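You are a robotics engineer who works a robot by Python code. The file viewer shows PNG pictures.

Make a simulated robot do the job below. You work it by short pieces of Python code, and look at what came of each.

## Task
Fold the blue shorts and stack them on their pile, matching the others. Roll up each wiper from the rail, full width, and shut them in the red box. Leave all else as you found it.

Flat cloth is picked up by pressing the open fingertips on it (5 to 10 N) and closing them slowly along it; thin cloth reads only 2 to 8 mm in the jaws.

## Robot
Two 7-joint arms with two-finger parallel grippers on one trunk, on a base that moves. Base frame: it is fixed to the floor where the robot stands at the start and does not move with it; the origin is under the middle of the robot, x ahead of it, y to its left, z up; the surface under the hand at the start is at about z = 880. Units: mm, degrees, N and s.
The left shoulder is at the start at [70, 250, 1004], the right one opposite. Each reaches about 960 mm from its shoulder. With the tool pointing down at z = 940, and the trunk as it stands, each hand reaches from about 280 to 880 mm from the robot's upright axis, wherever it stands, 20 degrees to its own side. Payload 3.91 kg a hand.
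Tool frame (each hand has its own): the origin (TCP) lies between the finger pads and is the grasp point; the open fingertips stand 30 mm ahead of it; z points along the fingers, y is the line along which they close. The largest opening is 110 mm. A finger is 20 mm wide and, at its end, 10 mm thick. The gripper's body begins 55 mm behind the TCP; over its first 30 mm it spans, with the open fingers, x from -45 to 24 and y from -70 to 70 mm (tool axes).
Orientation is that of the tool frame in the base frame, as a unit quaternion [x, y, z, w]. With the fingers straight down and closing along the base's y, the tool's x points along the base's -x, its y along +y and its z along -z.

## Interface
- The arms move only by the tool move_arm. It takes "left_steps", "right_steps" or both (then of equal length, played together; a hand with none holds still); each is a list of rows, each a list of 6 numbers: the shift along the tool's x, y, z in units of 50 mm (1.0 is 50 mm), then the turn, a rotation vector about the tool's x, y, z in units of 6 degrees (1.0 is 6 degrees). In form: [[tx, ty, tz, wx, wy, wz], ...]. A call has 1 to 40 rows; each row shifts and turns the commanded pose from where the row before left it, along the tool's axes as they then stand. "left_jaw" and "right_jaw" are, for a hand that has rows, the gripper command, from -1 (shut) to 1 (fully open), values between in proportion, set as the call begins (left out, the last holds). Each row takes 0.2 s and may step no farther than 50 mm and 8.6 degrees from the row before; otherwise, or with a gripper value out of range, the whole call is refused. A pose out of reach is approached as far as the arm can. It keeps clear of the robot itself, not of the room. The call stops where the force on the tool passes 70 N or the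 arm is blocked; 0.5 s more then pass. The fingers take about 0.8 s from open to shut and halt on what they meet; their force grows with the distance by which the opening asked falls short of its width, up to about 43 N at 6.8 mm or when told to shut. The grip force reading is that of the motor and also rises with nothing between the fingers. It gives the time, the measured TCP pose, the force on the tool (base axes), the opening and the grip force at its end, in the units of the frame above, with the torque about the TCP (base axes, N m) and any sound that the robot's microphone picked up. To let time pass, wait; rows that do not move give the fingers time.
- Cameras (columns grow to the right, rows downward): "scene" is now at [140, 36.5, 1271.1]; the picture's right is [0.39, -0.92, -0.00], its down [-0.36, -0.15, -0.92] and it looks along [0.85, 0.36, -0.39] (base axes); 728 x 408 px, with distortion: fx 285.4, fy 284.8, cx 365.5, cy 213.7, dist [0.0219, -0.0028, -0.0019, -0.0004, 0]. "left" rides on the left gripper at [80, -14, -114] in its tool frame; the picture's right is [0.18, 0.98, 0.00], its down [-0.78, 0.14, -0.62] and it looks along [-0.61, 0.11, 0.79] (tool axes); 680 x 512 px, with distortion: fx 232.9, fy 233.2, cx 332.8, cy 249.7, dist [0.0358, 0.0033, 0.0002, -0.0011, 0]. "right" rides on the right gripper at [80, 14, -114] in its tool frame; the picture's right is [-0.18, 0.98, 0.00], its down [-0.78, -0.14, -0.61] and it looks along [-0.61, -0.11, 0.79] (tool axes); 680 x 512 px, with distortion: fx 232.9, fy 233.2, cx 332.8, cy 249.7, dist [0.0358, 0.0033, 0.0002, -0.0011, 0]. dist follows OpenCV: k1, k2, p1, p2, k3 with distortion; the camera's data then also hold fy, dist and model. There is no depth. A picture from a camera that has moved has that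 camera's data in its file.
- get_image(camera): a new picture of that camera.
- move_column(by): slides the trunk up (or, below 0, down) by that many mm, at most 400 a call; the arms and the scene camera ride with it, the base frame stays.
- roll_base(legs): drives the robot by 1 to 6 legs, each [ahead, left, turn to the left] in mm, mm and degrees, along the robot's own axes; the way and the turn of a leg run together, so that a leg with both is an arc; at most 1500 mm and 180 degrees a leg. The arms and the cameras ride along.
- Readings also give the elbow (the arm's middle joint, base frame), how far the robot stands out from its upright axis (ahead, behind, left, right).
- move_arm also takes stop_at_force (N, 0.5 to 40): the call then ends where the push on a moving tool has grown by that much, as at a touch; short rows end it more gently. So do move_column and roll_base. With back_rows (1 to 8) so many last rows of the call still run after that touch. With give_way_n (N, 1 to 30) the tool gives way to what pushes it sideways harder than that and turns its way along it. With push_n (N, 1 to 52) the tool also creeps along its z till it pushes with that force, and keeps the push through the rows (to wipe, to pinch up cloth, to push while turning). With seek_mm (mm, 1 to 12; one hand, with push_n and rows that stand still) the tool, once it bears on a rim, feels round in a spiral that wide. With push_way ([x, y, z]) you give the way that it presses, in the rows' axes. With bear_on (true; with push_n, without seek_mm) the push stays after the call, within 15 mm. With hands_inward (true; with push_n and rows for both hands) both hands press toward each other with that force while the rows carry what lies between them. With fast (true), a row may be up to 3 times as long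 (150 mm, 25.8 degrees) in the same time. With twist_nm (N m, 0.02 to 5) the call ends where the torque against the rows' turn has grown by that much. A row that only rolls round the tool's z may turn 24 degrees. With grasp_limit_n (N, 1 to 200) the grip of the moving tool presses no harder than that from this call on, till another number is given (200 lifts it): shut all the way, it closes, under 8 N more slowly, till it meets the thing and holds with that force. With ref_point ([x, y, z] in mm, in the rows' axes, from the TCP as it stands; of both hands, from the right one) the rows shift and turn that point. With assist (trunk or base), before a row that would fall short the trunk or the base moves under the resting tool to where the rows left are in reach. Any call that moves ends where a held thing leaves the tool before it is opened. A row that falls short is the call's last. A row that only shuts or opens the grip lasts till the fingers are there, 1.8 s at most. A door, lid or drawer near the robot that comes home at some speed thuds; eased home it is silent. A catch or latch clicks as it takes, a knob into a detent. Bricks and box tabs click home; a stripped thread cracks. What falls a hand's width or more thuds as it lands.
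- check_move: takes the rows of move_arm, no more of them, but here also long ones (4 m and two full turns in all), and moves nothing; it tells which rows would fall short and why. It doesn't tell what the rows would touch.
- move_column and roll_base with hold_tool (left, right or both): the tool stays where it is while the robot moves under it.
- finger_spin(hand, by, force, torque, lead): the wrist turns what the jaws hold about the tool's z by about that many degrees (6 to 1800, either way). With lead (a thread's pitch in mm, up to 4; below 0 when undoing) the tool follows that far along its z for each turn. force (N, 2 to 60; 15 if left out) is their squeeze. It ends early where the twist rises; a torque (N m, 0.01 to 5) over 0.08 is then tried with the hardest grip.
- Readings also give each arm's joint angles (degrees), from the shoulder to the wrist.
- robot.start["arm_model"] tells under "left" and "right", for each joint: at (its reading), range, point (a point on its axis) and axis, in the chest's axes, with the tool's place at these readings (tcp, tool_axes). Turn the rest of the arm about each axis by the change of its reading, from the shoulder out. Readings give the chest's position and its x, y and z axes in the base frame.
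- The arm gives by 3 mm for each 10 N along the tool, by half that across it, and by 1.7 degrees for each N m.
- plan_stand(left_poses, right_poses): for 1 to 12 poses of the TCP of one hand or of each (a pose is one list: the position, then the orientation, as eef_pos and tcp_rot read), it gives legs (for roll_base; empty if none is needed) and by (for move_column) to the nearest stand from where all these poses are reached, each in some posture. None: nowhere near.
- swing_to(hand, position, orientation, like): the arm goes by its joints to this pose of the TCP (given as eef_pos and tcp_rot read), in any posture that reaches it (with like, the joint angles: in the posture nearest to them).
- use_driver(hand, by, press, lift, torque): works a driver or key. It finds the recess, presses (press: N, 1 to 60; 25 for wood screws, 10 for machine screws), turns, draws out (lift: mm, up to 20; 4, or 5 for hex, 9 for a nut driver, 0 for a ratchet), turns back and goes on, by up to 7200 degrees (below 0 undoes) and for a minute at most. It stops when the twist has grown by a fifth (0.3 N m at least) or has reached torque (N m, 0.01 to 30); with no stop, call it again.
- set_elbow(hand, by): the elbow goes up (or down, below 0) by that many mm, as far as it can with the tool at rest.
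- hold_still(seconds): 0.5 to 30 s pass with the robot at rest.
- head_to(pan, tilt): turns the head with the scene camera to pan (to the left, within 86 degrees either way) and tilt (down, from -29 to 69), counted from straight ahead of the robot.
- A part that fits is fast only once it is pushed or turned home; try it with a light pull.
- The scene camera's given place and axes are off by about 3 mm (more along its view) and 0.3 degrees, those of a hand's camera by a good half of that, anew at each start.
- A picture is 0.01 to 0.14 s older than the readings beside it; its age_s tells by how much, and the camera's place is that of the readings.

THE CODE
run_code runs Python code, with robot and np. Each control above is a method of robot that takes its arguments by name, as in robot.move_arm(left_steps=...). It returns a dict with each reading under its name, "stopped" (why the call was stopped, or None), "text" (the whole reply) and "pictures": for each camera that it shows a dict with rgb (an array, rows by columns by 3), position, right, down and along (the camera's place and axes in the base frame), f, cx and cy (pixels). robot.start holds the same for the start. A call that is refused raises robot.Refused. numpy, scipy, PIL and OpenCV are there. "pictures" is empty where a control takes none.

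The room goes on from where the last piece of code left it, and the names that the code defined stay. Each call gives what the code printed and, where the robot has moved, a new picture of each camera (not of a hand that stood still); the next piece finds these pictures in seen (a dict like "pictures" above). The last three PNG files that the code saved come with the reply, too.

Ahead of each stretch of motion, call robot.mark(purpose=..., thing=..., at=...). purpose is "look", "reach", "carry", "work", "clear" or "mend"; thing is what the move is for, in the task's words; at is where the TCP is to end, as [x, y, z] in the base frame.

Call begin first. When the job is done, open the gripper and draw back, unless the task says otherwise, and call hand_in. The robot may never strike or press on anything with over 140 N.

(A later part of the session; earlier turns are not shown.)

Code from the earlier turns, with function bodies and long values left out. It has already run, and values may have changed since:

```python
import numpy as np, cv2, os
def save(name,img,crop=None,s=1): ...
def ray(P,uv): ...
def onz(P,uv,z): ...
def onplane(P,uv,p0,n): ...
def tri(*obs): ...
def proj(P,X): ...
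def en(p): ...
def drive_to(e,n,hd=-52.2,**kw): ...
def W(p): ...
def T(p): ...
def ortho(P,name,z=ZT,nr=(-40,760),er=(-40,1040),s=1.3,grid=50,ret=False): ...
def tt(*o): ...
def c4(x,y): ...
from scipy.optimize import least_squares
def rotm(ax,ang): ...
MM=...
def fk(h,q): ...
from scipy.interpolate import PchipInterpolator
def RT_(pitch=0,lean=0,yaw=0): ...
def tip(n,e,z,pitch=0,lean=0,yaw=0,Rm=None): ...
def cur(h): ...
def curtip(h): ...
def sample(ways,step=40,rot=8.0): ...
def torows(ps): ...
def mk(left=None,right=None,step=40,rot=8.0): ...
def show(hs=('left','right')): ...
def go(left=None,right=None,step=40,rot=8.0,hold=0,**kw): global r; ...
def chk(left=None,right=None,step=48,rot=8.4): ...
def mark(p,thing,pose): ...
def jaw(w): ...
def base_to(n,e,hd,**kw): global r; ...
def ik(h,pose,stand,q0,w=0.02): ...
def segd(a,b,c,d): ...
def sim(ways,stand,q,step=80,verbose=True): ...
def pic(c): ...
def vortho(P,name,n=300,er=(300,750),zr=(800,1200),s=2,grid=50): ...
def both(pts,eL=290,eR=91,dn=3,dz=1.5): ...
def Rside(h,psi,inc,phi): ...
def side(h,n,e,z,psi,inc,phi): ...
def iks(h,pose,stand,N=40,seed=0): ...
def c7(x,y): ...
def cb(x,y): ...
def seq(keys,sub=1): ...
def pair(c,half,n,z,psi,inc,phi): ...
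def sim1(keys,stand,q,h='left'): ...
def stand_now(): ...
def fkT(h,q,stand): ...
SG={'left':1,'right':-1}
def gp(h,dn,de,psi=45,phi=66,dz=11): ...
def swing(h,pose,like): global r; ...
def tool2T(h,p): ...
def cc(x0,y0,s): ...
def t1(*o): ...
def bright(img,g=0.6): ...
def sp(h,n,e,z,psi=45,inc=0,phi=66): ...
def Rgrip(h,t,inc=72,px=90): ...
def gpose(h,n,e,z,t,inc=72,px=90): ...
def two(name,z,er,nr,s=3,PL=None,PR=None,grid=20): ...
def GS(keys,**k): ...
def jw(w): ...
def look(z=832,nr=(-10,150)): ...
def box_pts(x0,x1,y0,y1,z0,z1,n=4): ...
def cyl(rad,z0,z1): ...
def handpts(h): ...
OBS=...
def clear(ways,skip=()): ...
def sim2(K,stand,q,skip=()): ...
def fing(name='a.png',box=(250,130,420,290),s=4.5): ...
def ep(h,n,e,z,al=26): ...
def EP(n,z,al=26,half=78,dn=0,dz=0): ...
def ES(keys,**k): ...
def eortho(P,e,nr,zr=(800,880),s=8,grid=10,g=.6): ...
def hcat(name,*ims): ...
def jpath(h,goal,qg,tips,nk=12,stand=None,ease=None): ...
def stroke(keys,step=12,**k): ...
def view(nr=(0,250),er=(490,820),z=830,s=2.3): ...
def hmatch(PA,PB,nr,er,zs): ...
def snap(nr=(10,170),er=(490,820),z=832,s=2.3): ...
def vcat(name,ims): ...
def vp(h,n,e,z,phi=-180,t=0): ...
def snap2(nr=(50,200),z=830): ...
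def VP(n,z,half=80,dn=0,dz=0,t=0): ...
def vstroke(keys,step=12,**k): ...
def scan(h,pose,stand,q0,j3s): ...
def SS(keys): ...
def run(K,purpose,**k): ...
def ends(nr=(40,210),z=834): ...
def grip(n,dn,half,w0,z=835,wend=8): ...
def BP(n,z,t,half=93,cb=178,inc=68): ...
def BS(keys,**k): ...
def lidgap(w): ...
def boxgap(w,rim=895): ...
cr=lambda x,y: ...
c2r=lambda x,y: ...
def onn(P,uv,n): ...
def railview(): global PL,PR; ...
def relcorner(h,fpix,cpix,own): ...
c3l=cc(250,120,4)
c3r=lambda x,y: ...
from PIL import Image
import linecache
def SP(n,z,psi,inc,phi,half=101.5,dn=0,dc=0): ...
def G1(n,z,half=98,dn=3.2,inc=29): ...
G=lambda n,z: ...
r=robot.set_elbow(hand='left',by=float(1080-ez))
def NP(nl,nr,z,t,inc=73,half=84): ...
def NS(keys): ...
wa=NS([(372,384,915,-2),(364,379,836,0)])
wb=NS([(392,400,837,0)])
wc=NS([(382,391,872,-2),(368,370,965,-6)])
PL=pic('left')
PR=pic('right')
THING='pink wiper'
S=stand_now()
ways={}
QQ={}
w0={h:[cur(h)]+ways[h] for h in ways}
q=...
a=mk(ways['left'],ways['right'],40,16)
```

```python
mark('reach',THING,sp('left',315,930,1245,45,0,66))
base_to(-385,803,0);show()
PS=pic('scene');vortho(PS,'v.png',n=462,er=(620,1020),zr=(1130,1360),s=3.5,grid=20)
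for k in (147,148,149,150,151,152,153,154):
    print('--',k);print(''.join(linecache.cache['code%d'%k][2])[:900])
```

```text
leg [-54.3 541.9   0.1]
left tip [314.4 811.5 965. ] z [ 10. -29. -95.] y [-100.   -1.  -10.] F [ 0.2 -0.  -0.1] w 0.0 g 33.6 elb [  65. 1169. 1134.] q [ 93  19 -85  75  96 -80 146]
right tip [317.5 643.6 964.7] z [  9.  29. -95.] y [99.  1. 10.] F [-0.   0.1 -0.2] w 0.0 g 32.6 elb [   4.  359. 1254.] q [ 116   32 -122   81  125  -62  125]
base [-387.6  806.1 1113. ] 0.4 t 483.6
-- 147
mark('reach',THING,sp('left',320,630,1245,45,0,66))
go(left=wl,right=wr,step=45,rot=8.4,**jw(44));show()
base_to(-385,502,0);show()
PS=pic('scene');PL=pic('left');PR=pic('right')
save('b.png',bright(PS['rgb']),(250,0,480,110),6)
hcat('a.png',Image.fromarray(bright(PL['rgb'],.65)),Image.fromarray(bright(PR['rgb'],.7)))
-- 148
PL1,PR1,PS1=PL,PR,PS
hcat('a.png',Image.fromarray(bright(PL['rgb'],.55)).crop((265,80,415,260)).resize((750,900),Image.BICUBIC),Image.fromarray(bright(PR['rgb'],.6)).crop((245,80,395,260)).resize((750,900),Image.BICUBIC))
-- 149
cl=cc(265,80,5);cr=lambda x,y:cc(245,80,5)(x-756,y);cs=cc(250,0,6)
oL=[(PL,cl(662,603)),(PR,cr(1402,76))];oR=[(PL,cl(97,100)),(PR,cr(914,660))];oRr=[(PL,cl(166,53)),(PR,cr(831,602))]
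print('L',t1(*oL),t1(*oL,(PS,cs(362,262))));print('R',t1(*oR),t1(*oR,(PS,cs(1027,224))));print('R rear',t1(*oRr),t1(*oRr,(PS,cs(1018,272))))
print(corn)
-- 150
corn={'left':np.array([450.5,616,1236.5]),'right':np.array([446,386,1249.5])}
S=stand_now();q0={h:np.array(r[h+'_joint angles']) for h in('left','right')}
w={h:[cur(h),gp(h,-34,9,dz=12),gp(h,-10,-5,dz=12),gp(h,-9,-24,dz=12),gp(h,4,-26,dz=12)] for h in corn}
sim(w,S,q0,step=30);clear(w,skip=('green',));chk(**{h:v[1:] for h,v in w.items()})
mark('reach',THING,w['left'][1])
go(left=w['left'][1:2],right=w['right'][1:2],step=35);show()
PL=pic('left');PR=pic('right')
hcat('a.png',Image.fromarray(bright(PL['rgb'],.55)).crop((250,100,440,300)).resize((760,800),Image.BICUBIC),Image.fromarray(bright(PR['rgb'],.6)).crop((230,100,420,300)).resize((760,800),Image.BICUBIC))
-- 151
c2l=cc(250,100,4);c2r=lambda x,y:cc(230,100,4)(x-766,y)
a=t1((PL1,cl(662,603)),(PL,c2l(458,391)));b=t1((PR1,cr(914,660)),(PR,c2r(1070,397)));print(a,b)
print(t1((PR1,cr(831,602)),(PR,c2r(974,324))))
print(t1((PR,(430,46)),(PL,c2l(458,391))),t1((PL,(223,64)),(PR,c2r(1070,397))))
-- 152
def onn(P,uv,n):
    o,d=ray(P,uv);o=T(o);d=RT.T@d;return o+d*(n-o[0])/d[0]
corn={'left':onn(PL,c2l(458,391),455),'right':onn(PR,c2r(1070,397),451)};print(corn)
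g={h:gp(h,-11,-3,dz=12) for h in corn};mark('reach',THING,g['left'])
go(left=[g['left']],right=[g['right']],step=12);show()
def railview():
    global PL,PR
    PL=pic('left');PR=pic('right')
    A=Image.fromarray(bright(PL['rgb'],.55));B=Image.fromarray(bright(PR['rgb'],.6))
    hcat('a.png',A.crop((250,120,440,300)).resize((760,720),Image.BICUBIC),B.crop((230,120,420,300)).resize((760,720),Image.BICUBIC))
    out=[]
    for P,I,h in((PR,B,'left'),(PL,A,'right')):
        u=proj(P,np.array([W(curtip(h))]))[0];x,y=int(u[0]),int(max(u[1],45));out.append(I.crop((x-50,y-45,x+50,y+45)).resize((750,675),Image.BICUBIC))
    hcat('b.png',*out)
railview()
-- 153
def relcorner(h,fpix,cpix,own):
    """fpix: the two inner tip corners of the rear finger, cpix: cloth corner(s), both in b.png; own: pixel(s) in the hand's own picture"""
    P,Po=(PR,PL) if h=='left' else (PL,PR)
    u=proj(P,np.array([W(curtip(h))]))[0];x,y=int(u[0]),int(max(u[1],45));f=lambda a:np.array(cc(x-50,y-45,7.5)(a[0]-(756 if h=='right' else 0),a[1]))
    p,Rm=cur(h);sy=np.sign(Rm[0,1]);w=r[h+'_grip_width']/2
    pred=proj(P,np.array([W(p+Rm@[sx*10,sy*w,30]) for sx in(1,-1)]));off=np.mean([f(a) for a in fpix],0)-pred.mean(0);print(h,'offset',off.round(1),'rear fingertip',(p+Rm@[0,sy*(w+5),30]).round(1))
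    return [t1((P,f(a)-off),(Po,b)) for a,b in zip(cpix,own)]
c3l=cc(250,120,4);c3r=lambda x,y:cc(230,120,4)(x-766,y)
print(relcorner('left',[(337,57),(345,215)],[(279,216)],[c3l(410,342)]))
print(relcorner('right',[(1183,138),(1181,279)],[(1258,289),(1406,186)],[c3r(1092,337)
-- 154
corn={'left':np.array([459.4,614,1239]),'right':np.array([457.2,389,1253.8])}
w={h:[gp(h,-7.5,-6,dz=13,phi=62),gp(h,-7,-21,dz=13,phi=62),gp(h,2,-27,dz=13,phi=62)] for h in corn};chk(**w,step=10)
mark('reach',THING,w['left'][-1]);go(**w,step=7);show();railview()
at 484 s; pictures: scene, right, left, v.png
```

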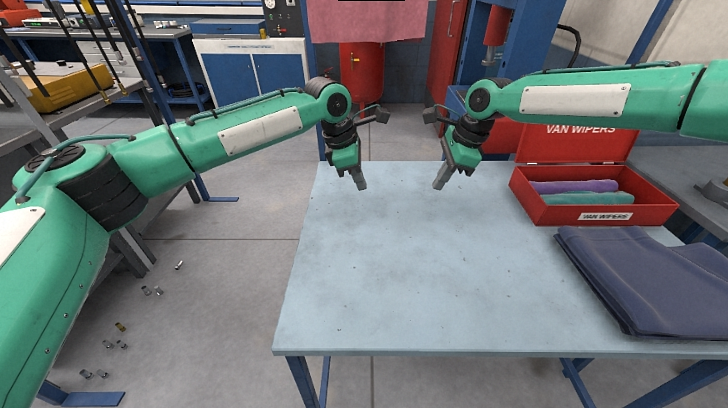

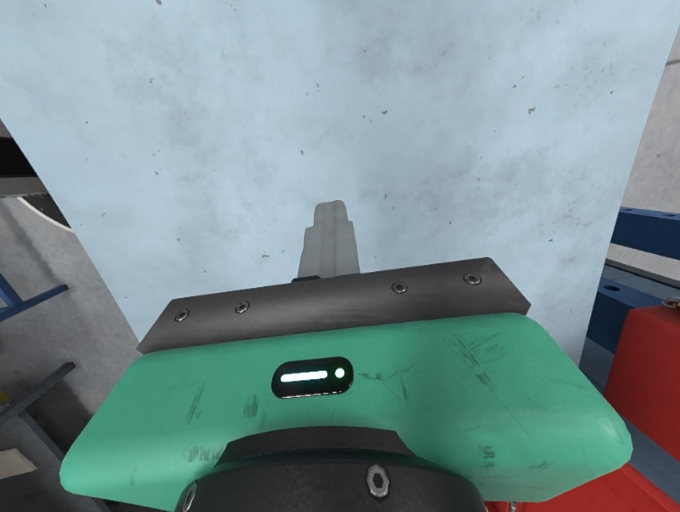

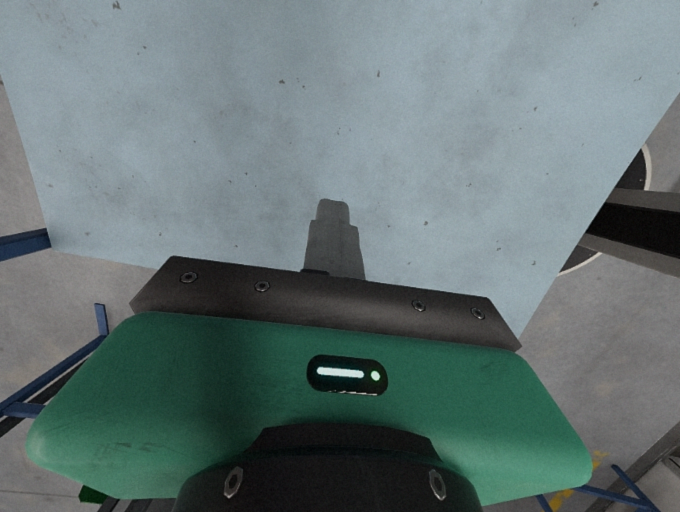

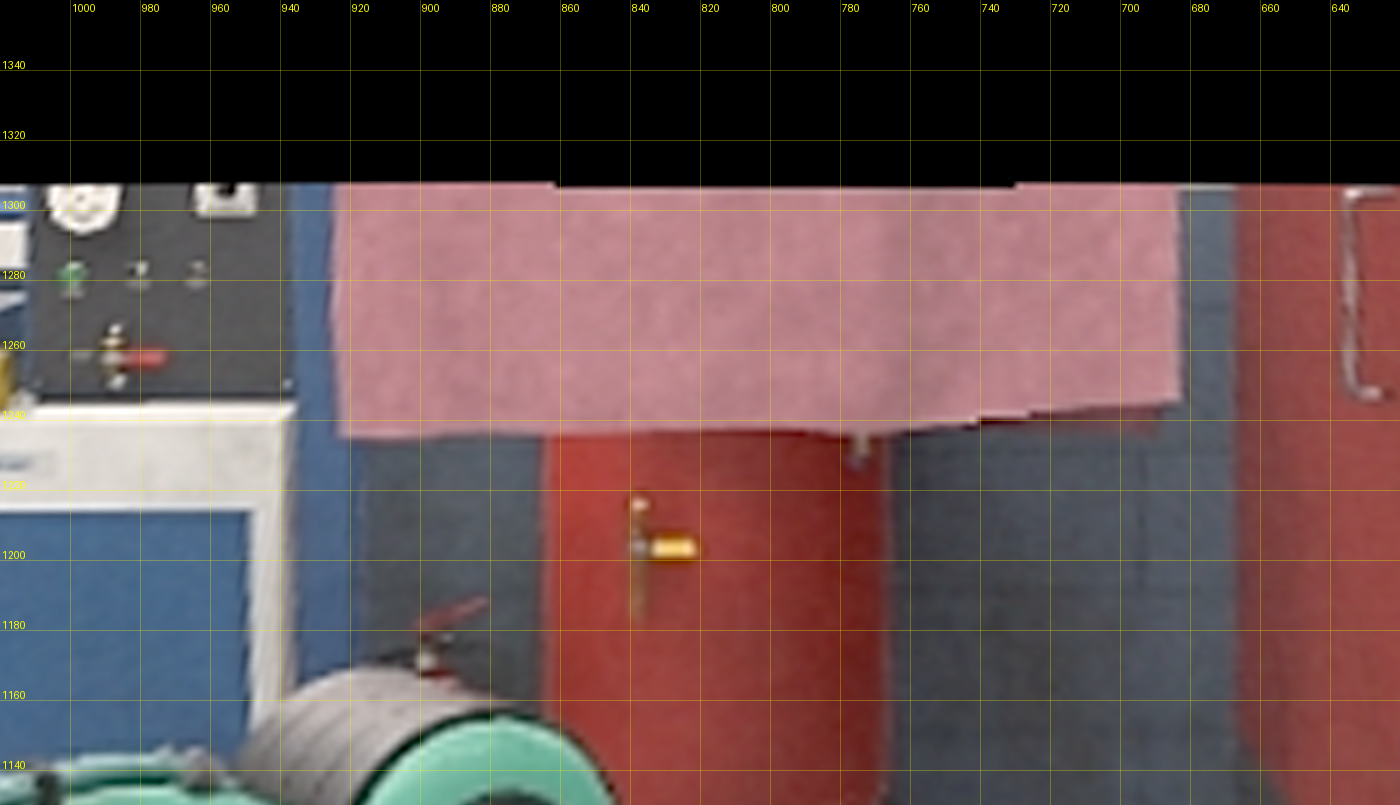

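```python
PS0=PS
S=stand_now();print(S);cp=802.5
def mkways(qg,nk=24):
    ways={}
    for h in('left','right'):
        goal=sp(h,335,cp+SG[h]*135,1245,45,0,66)
        ways[h],Q=jpath(h,goal,qg,[(290,cp+SG[h]*145-45,1075),(295,cp+SG[h]*172-10,1175)],nk=nk)
    return ways
q00={h:np.array(r[h+'_joint angles'],float) for h in('left','right')}
for qg in([77,48,-52,106,-111,31,-139],[60,42,-30,106,-105,48,-150]):
    ways=mkways(qg);w0={h:[cur(h)]+ways[h] for h in ways};clear(w0)
    q=sim(w0,S,q00,step=15)
    KT=[(cp,135,335,1245,45,0,66),(cp,125,430,1250,45,0,66),(cp,97,465,1253,45,0,62)]
    q=sim(seq(KT),S,q,step=20)
    KT=[KT[-1],(cp,97,420,1255,32,0,42),(cp,98,370,1256,12,0,5),(cp,99,342,1258,0,0,-65),(cp,100,325,1260,0,0,-150),(cp,100,300,1268,0,0,-215),(cp,100,248,1280,0,0,-265),(cp,100,195,1290,0,0,-285)]
    q=sim(seq(KT),S,q,step=30)
```

```text
(np.float64(-380.87518150575266), np.float64(803.349298943467), np.float64(0.4040294473180239), np.float64(1113.0))
{'hands': 39}
err 0.0 clear 76 ('left', array([ 117,   52, -106,  102, -135,    4,  -94]), array([ -81., 1356., 1227.])) ('right', array([ 120,   52, -111,  103, -164,    3,  -63]), array([ -83.,  250., 1239.]))
err 0.0 clear 185 ('left', array([ 118,   32, -118,   74, -131,  -11,  -85]), array([  -5., 1250., 1272.])) ('right', array([ 114,   35, -110,   74, -161,   -8,  -60]), array([   2.,  343., 1245.]))
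err 102.6 clear 185 ('left', array([101,  52, -79,  96,  -9,  47, 131]), array([ -63., 1359., 1168.])) ('right', array([101,  53, -80,  97,  -9,  47, 131]), array([ -62.,  246., 1168.]))
{'hands': 39}
err 0.0 clear 76 ('left', array([ 119,   51, -110,  102, -164,    3,  -64]), array([ -83., 1354., 1239.])) ('right', array([  74,   46,  -47,  103, -108,   33, -145]), array([ -29.,  279., 1046.]))
err 0.0 clear 185 ('left', array([ 113,   33, -109,   74, -161,   -9,  -60]), array([   1., 1260., 1245.])) ('right', array([  80,   29,  -49,   74,  -95,   33, -165]), array([  42.,  375., 1065.]))
err 102.6 clear 185 ('left', array([101,  52, -79,  96,  -9,  47, 131]), array([ -63., 1359., 1168.])) ('right', array([112,  54, -95,  97,   3,  47, 121]), array([ -77.,  244., 1208.]))
at 484 s; pictures: none, as the robot has not moved
```

```python
def jpath2(h,goal,qg,tips,nk=24,lead=(1,1,1,1,1,1,1)):
    stand=stand_now();qa=np.array(r[h+'_joint angles'],float)
    qb,er,_=ik(h,goal,stand,np.array(qg,float));assert er<2,er
    pts=np.array([curtip(h)]+list(tips)+[goal[0]+30*goal[1][:,2]],float);Pp=PchipInterpolator(np.linspace(0,1,len(pts)),pts)
    out=[];L=np.array(lead,float)
    for t in np.linspace(0,1,nk+1)[1:]:
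        qi=qa+(qb-qa)*(1-(1-t)**L)
        def f(x):
            q=qi.copy();q[:4]=x;p,Rm,_=fkT(h,q,stand);return np.r_[p+30*Rm[:,2]-Pp(t),.3*(x-qi[:4])]
        rg=MM[h]['rng'][:4];x=least_squares(f,np.clip(qi[:4],rg[:,0]+2.1,rg[:,1]-2.1),bounds=(rg[:,0]+2,rg[:,1]-2)).x;qi[:4]=x
        p,Rm,_=fkT(h,qi,stand);out.append((Pp(t)-30*Rm[:,2],Rm))
    out[-1]=goal
    return out
for l6 in(1,1.6,2.4):
  for l5 in(1,.7):
    for l7 in (1,1.4):
        ways={h:jpath2(h,sp(h,335,cp+SG[h]*135,1245,45,0,66),[77,48,-52,106,-111,31,-139],[(290,cp+SG[h]*145-45,1075),(295,cp+SG[h]*172-10,1175)],lead=(1,1,1,1,l5,l6,l7)) for h in('left','right')}
        w0={h:[cur(h)]+ways[h] for h in ways};print(l6,l5,l7,len(mk(ways['left'],ways['right'],40,16)['left_steps']),end=' ');q=sim(w0,S,q00,step=15)
```

```text
1 1 1 31 err 0.0 clear 76 ('left', array([ 117,   52, -106,  102, -135,    4,  -94]), array([ -81., 1356., 1227.])) ('right', array([ 120,   52, -111,  103, -164,    3,  -63]), array([ -83.,  250., 1239.]))
1 1 1.4 31 err 0.0 clear 76 ('left', array([ 112,   52, -100,  102, -118,    6, -113]), array([ -76., 1359., 1211.])) ('right', array([ 119,   52, -109,  103, -152,    3,  -76]), array([ -82.,  250., 1235.]))
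1 0.7 1 32 err 0.0 clear 76 ('left', array([ 119,   51, -110,  102, -164,    3,  -63]), array([ -84., 1354., 1239.])) ('right', array([  79,   49,  -54,  103, -106,   29, -143]), array([ -37.,  266., 1071.]))
1 0.7 1.4 32 err 0.0 clear 76 ('left', array([ 119,   51, -109,  102, -158,    3,  -70]), array([ -83., 1354., 1237.])) ('right', array([  80,   49,  -57,  103, -106,   28, -142]), array([ -39.,  263., 1078.]))
1.6 1 1 32 err 0.0 clear 76 ('left', array([  78,   47,  -54,  102, -107,   30, -144]), array([ -37., 1336., 1068.])) ('right', array([  86,   51,  -64,  103, -105,   23, -139]), array([ -46.,  255., 1103.]))
1.6 1 1.4 32 err 0.0 clear 76 ('left', array([  76,   46,  -50,  102, -107,   31, -145]), array([ -33., 1331., 1057.])) ('right', array([  85,   51,  -63,  103, -106,   24, -140]), array([ -45.,  256., 1098.]))
1.6 0.7 1 32 err 0.0 clear 76 ('left', array([  76,   46,  -51,  102, -107,   31, -145]), array([ -34., 1332., 1058.])) ('right', array([  84,   51,  -62,  103, -106,   24, -140]), array([ -44.,  256., 1097.]))
1.6 0.7 1.4 32 err 0.0 clear 76 ('left', array([  76,   46,  -50,  102, -107,   32, -145]), array([ -33., 1330., 1055.])) ('right', array([  86,   51,  -65,  103, -105,   23, -139]), array([ -46.,  254., 1104.]))
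2.4 1 1 32 err 0.0 clear 76 ('left', array([  81,   48,  -58,  102, -106,   27, -142]), array([ -41., 1342., 1082.])) ('right', array([  92,   53,  -73,  103, -105,   19, -136]), array([ -54.,  248., 1130.]))
2.4 1 1.4 32 err 0.0 clear 76 ('left', array([  78,   47,  -53,  102, -107,   30, -144]), array([ -36., 1336., 1067.])) ('right', array([  90,   52,  -71,  103, -105,   20, -137]), array([ -52.,  250., 1122.]))
2.4 0.7 1 33 err 0.0 clear 76 ('left', array([  79,   47,  -55,  102, -106,   29, -143]), array([ -38., 1338., 1071.])) ('right', array([  91,   53,  -72,  103, -105,   20, -137]), array([ -53.,  249., 1126.]))
2.4 0.7 1.4 33 err 0.0 clear 76 ('left', array([  77,   47,  -53,  102, -107,   30, -144]), array([ -36., 1335., 1065.])) ('right', array([  92,   53,  -73,  103, -105,   19, -136]), array([ -53.,  248., 1128.]))
at 484 s; pictures: none, as the robot has not moved
```

```python
ways={h:jpath2(h,sp(h,335,cp+SG[h]*135,1245,45,0,66),[77,48,-52,106,-111,31,-139],[(290,cp+SG[h]*145-45,1075),(295,cp+SG[h]*172-10,1175)],lead=(1,1,1,1,.9,1.8,1.2)) for h in('left','right')}
w0={h:[cur(h)]+ways[h] for h in ways};q=sim(w0,S,q00,step=15);clear(w0)
a=mk(ways['left'],ways['right'],40,16);txt=robot.check_move(**a)['text'];print(len(a['left_steps']),txt)
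if 'every row' in txt and q['left'][5]>15 and q['right'][5]>15:
    mark('reach',THING,ways['left'][-1])
    go(**ways,step=40,rot=16,fast=True,hold=1,**jw(44));show()
    PL=pic('left');PR=pic('right');PS=pic('scene');PL1,PR1,PS1=PL,PR,PS
    hcat('a.png',Image.fromarray(bright(PL['rgb'],.55)).crop((250,70,430,270)).resize((810,900),Image.BICUBIC),Image.fromarray(bright(PR['rgb'],.6)).crop((230,70,410,270)).resize((810,900),Image.BICUBIC))
```

```text
err 0.0 clear 76 ('left', array([  77,   46,  -52,  102, -107,   31, -144]), array([ -35., 1333., 1061.])) ('right', array([  86,   51,  -65,  103, -105,   23, -139]), array([ -47.,  254., 1104.]))
{'hands': 39}
32 every row is in reach
left tip [ 333.5  939.7 1245.5] z [ 71. -71.   0.] y [ 65.  65. -41.] F [-1.   0.  -1.2] w 43.5 g 0.0 elb [ -34. 1332. 1052.] q [  75   46  -48  103 -108   33 -145]
right tip [ 334.5  668.5 1244.9] z [70. 71. -0.] y [-65.  64.  41.] F [ 0.2 -0.2  0.6] w 44.0 g 0.0 elb [ -48.  257. 1098.] q [  85   51  -62  103 -105   25 -141]
base [-387.5  806.1 1113.1] 0.4 t 491.3
  > left joints allow a turn about the tool's z of: [30.0, -360.0]
  > right joints allow a turn about the tool's z of: [360.0, -110.0]
at 491 s; pictures: scene, right, left, a.png
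```

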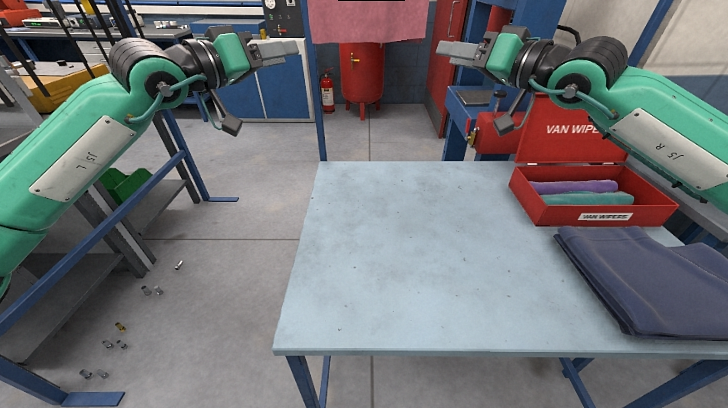

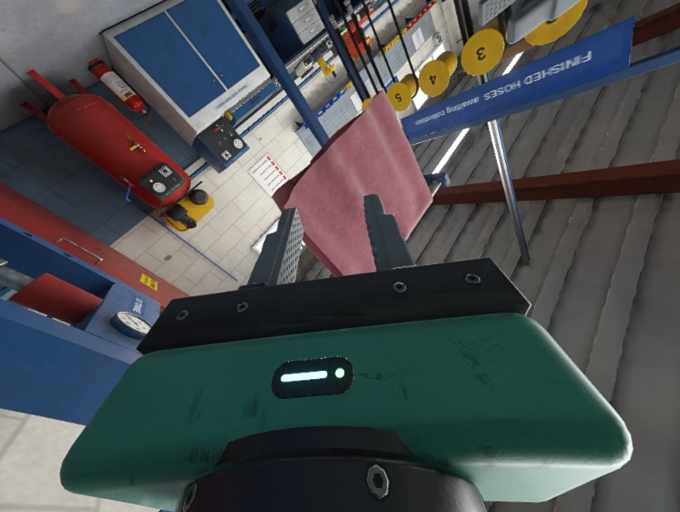

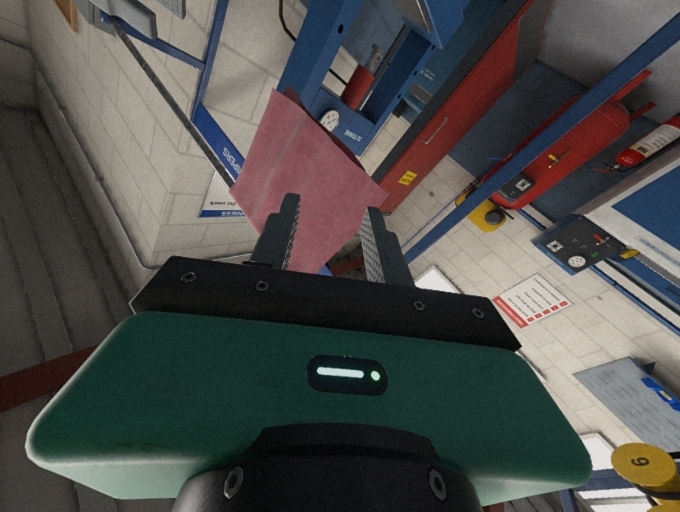

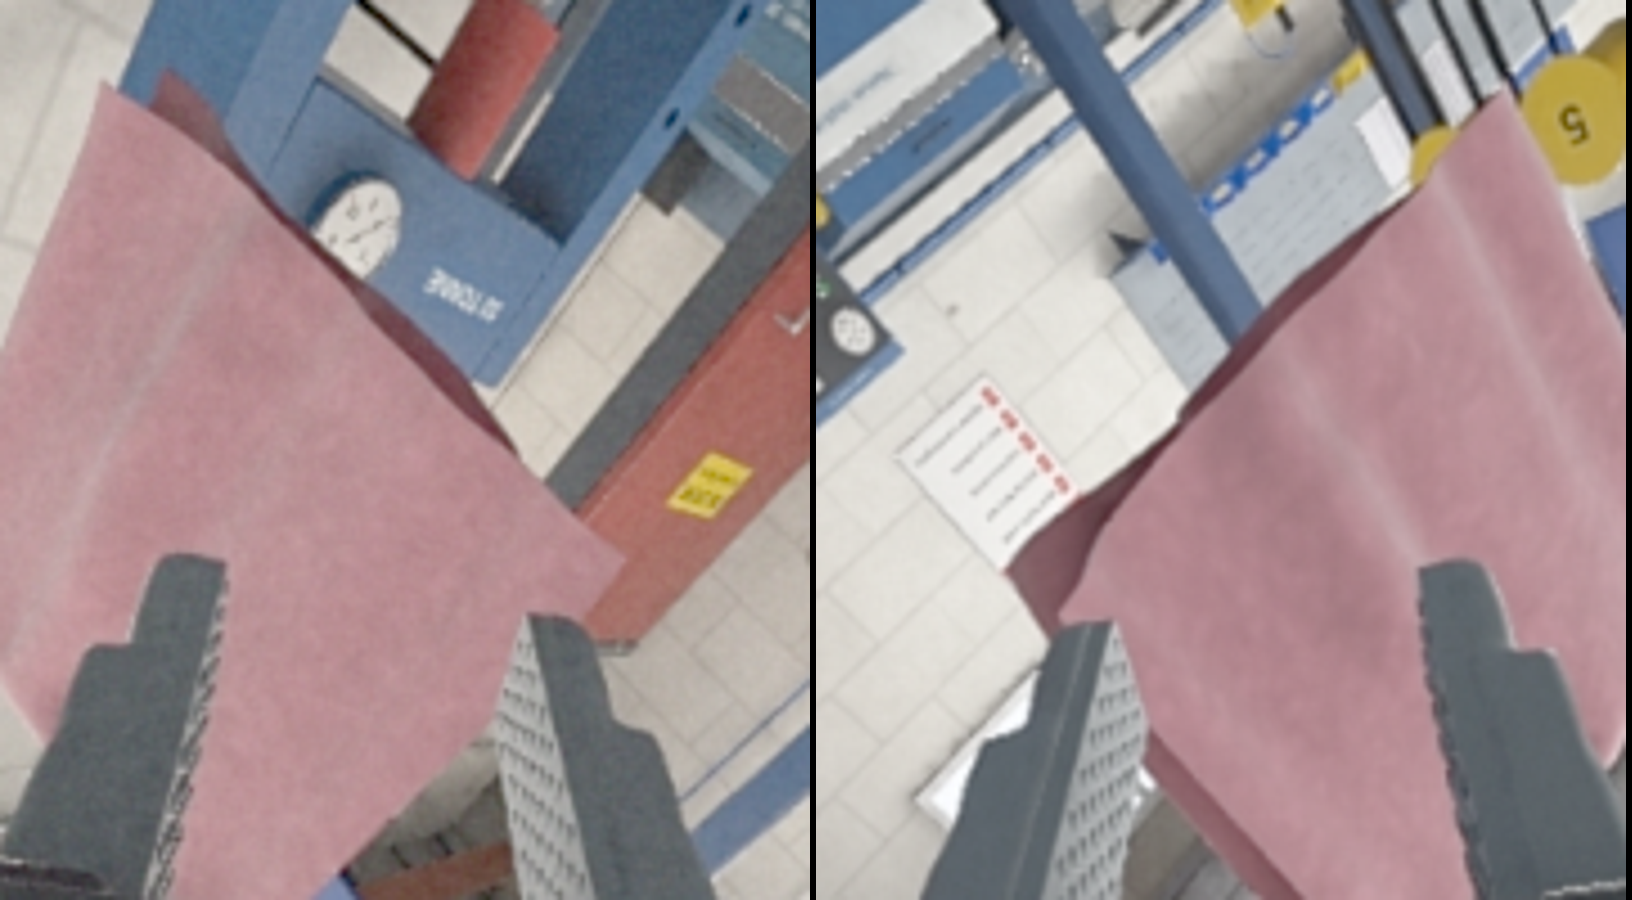

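```python
cl=cc(250,70,4.5);cr=lambda x,y:cc(230,70,4.5)(x-816,y)
oL=[(PL,cl(628,558)),(PR,cr(1503,88))];oR=[(PL,cl(104,81)),(PR,cr(1058,613))];oRr=[(PL,cl(168,68)),(PR,cr(1004,571))]
print('L',t1(*oL));print('R',t1(*oR));print('R rear',t1(*oRr))
for p in (t1(*oL),t1(*oR)):
    print(p)
save('b.png',bright(PS['rgb']),(280,0,460,70),8)
```

```text
L (array([ 456.5,  916. , 1237.4]), [1.7, 1.7])
R (array([ 446.2,  684.7, 1247.1]), [0.4, 0.4])
R rear (array([ 463.1,  687.4, 1234.4]), [0.1, 0.1])
(array([ 456.5,  916. , 1237.4]), [1.7, 1.7])
(array([ 446.2,  684.7, 1247.1]), [0.4, 0.4])
at 491 s; pictures: b.png
```

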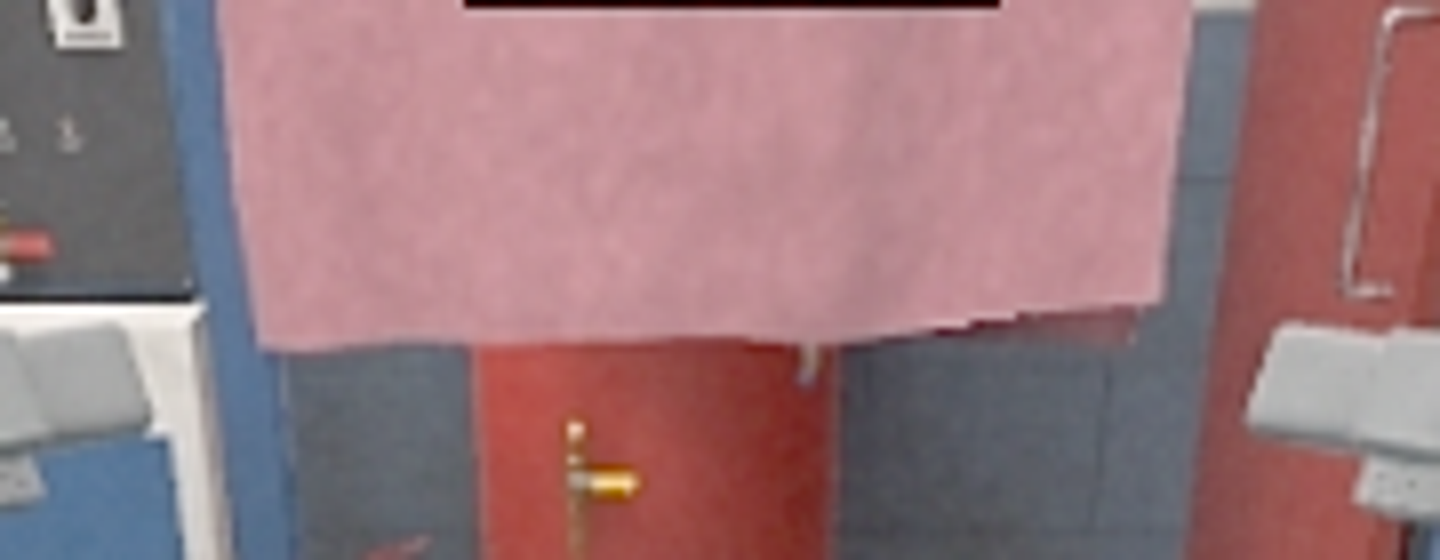

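```python
corn={'left':np.array([465,914.,1240]),'right':np.array([457.4,687.7,1251.4])}
w={h:[gp(h,-43,11,dz=10),gp(h,-17,0,dz=10)] for h in corn}
q0={h:np.array(r[h+'_joint angles'],float) for h in('left','right')}
wall={h:[cur(h)]+w[h]+[gp(h,-7.5,-6,dz=13,phi=62),gp(h,-7,-21,dz=13,phi=62),gp(h,2,-27,dz=13,phi=62)] for h in corn};sim(wall,stand_now(),q0,step=20);chk(**{h:v[1:] for h,v in wall.items()})
mark('reach',THING,w['left'][-1]);go(**w,step=25);show();railview()
```

```text
err 0.0 clear 164 ('left', array([  81,   27,  -51,   73,  -95,   31, -165]), array([  43., 1223., 1071.])) ('right', array([  87,   32,  -62,   75,  -89,   26, -162]), array([  35.,  357., 1109.]))
every row is in reach
left tip [ 449.   912.8 1249.5] z [ 71. -71.   0.] y [ 65.  65. -41.] F [-0.7 -0.1 -1.3] w 43.5 g 0.1 elb [  26. 1254. 1066.] q [  80   32  -50   79  -95   32 -166]
right tip [ 440.8  687.2 1262.1] z [71. 71.  0.] y [-64.  65.  41.] F [-0.1 -0.1  0.5] w 44.0 g 0.1 elb [  14.  327. 1106.] q [  87   38  -61   81  -89   26 -164]
base [-387.5  806.1 1113. ] 0.4 t 492.8
  > left joints allow a turn about the tool's z of: [0.0, -360.0]
  > right joints allow a turn about the tool's z of: [360.0, 0.0]
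at 493 s; pictures: scene, right, left, a.png, b.png
```

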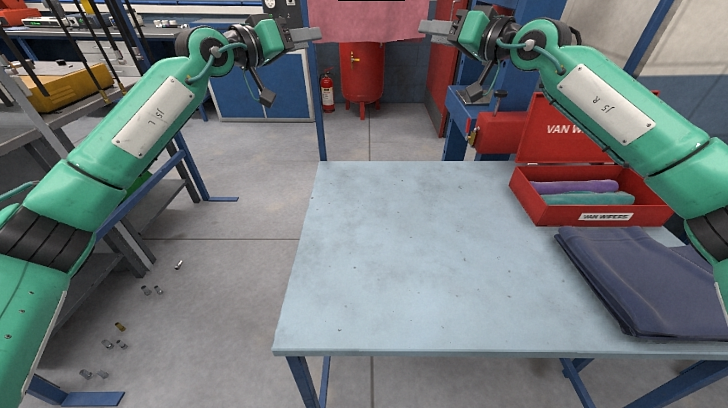

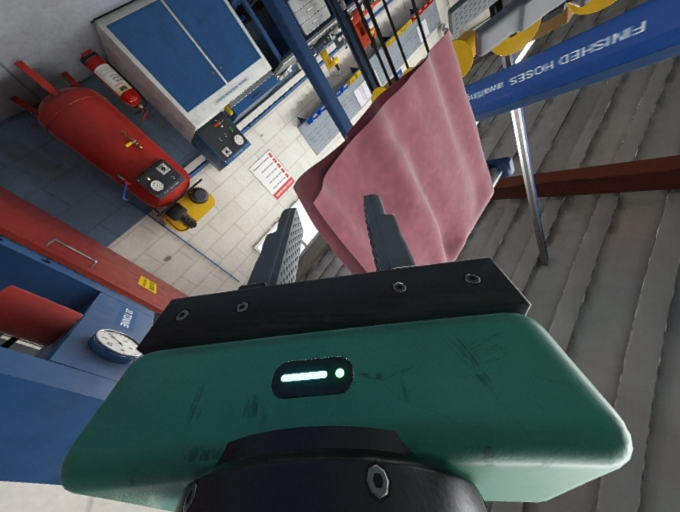

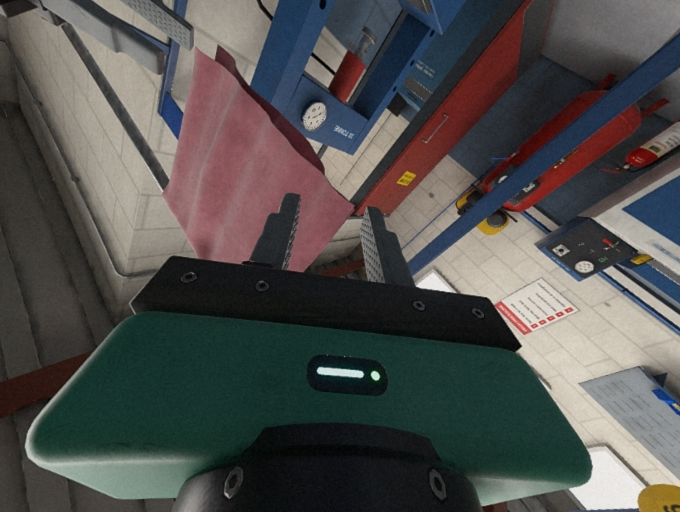

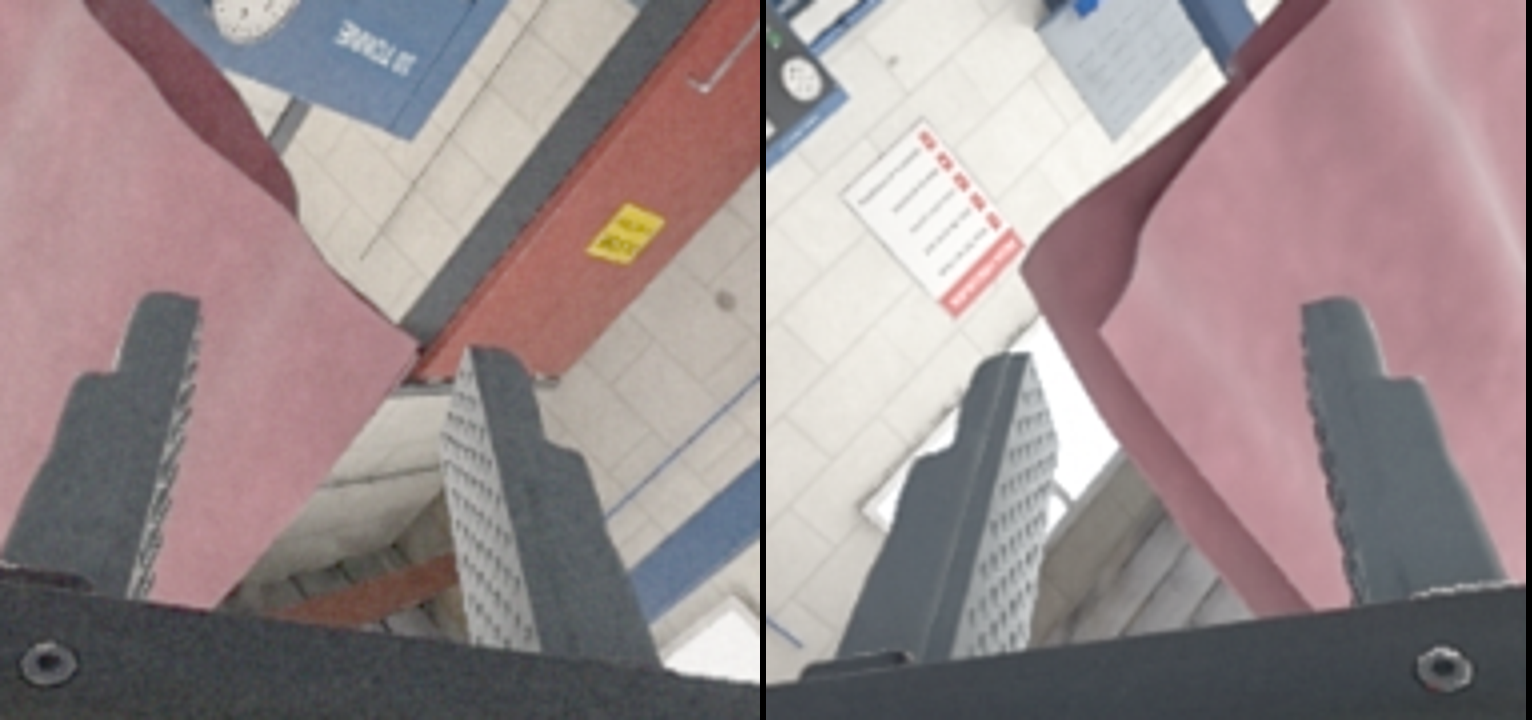

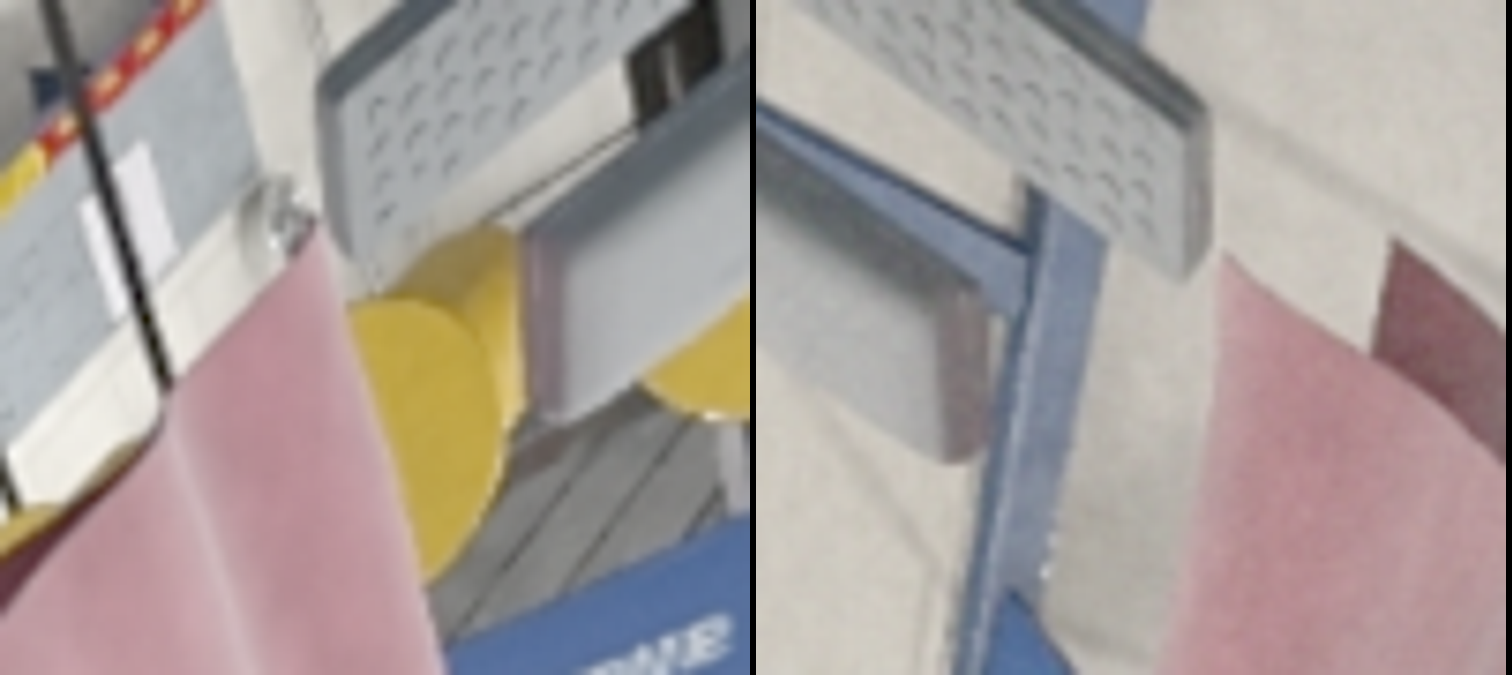

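```python
print(relcorner('left',[(337,103),(351,262)],[(314,230)],[c3l(420,345)]))
print(relcorner('right',[(1186,135),(1180,280)],[(1224,250),(1396,236)],[c3r(1098,328),c3r(1020,266)]))
print(t1((PL1,cl(628,558)),(PL,c3l(420,345))),t1((PR1,cr(1058,613)),(PR,c3r(1098,328))),t1((PR1,cr(1004,571)),(PR,c3r(1020,266))))
```

```text
left offset [ 5.1 -5.5] rear fingertip [ 466.3  930.1 1238.6]
[(array([ 462.4,  915.1, 1239.9]), [1.5, 1.5])]
right offset [-5.7 -8.2] rear fingertip [ 458.2  669.8 1250.9]
[(array([ 454. ,  687.8, 1250.4]), [1.0, 1.0]), (array([ 471.2,  691.4, 1237.5]), [1.2, 1.2])]
(array([ 459.4,  915.8, 1236.8]), [0.9, 0.9]) (array([ 451.8,  686.7, 1248.4]), [0.2, 0.2]) (array([ 462.,  687., 1234.]), [0.1, 0.1])
at 493 s; pictures: none, as the robot has not moved
```

```python
corn={'left':np.array([462.0,915.1,1239.0]),'right':np.array([454.,687.8,1250.4])}
w={h:[gp(h,-8.5,-6,dz=13,phi=62),gp(h,-8,-21,dz=13,phi=62),gp(h,1,-28,dz=13,phi=62)] for h in corn};chk(**w,step=10)
mark('reach',THING,w['left'][-1]);go(**w,step=7);show();railview()
```

```text
every row is in reach
left tip [ 462.5  887.9 1252.7] z [ 71. -71.  -0.] y [ 63.  62. -47.] F [-0.6  0.1 -1.5] w 43.5 g 0.1 elb [  39. 1231. 1073.] q [  82   28  -51   75  -96   31 -162]
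right tip [ 454.9  715.6 1263.4] z [71. 71.  0.] y [-63.  63.  46.] F [ 0.  -0.1  0.7] w 44.0 g 0.1 elb [  29.  350. 1115.] q [  89   34  -64   77  -90   24 -159]
base [-387.5  806.1 1112.9] 0.4 t 494.4
  > left joints allow a turn about the tool's z of: [10.0, -360.0]
  > right joints allow a turn about the tool's z of: [360.0, -10.0]
at 494 s; pictures: scene, right, left, a.png, b.png
```

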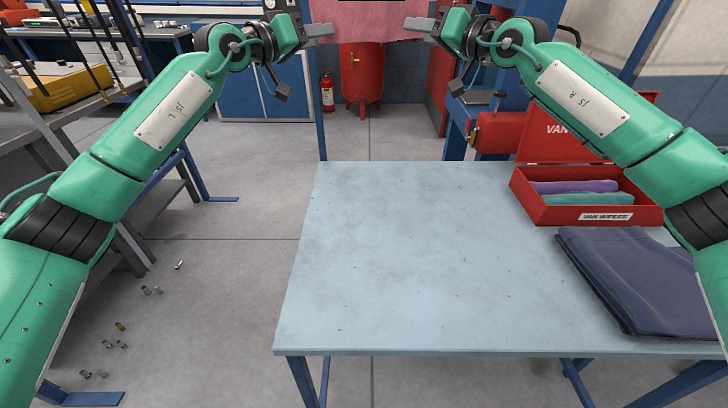

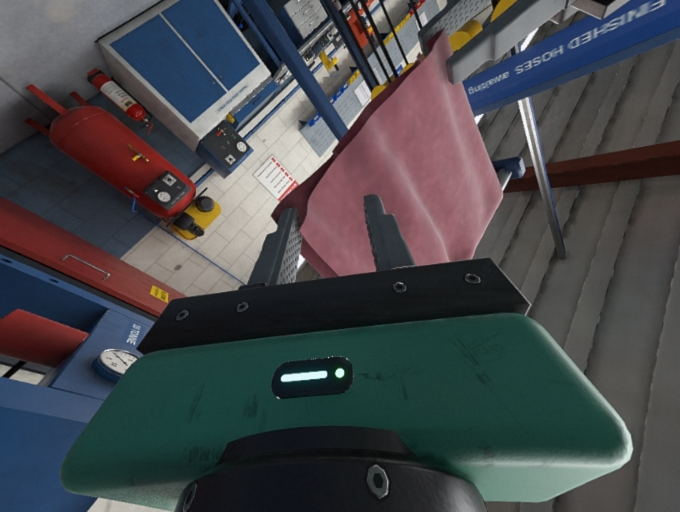

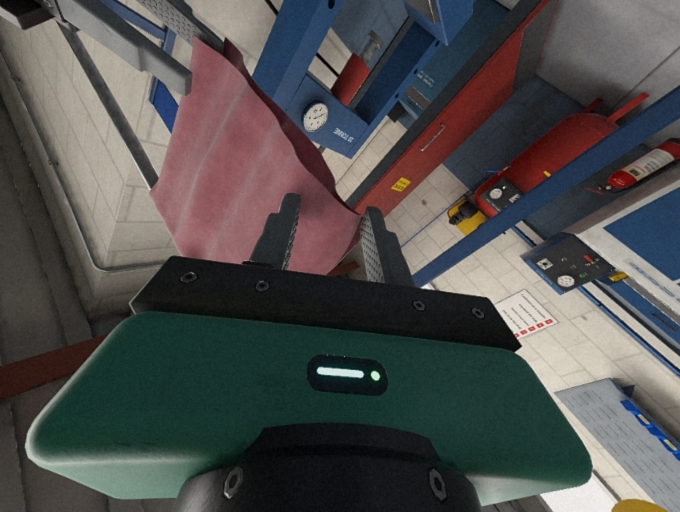

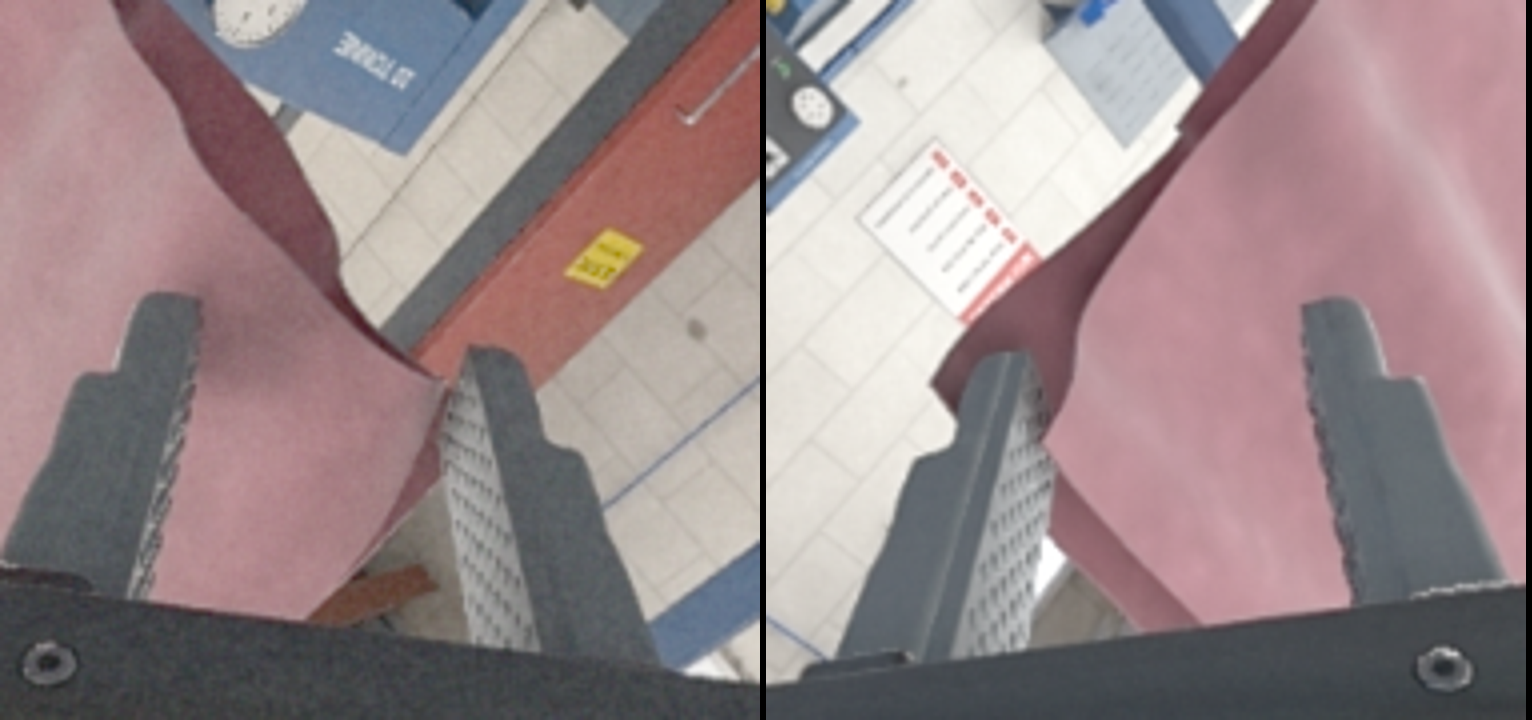

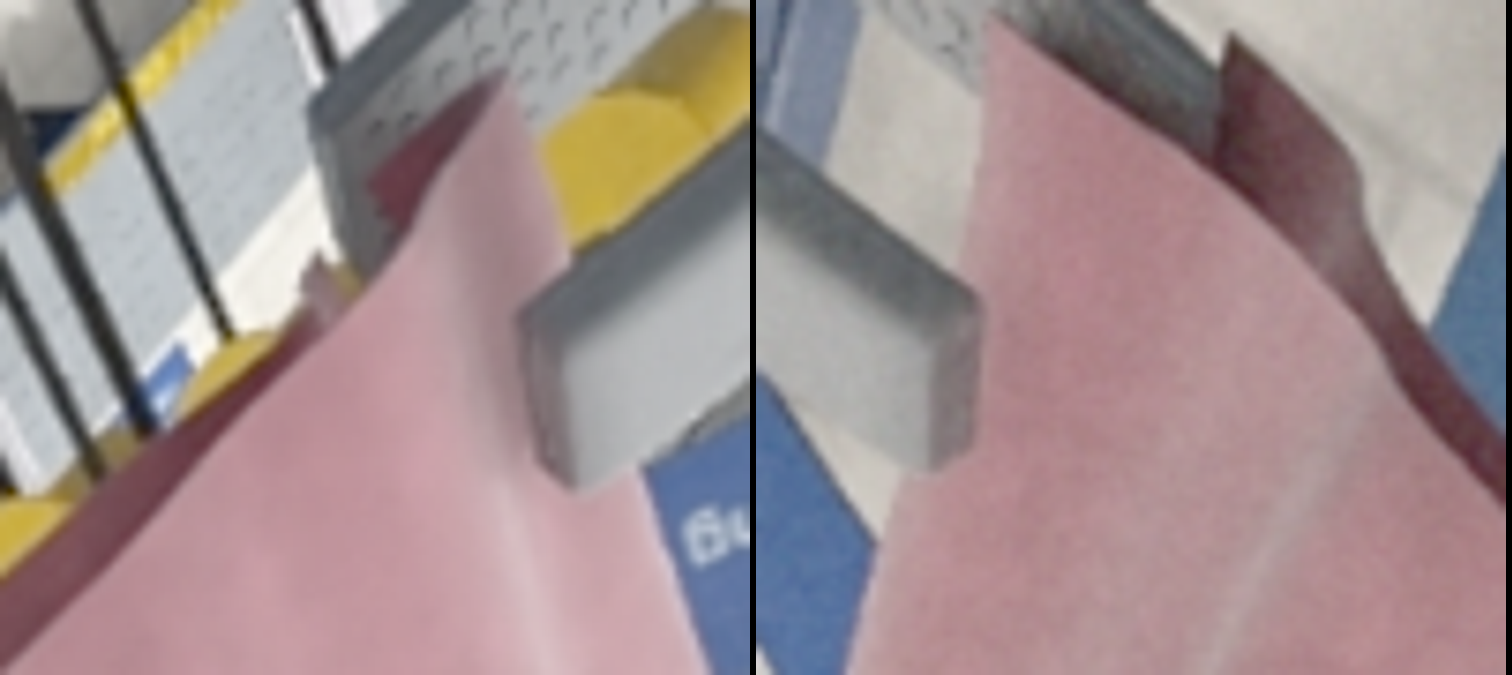

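```python
def avgpic(cam,k=6):
    Ps=[pic(cam) for _ in range(k)];P=dict(Ps[0]);P['rgb']=np.mean([p['rgb'] for p in Ps],0).round().astype(np.uint8);return P
PL=avgpic('left');PR=avgpic('right');PS=avgpic('scene')
A=Image.fromarray(bright(PL['rgb'],.5));B=Image.fromarray(bright(PR['rgb'],.55))
hcat('a.png',A.crop((320,175,390,275)).resize((700,1000),Image.LANCZOS),B.crop((395,10,475,110)).resize((800,1000),Image.LANCZOS))
Image.fromarray(bright(PS['rgb'],.7)).crop((290,5,370,60)).resize((1280,880),Image.LANCZOS).save('b.png')
```

```text
at 495 s; pictures: a.png, b.png
```

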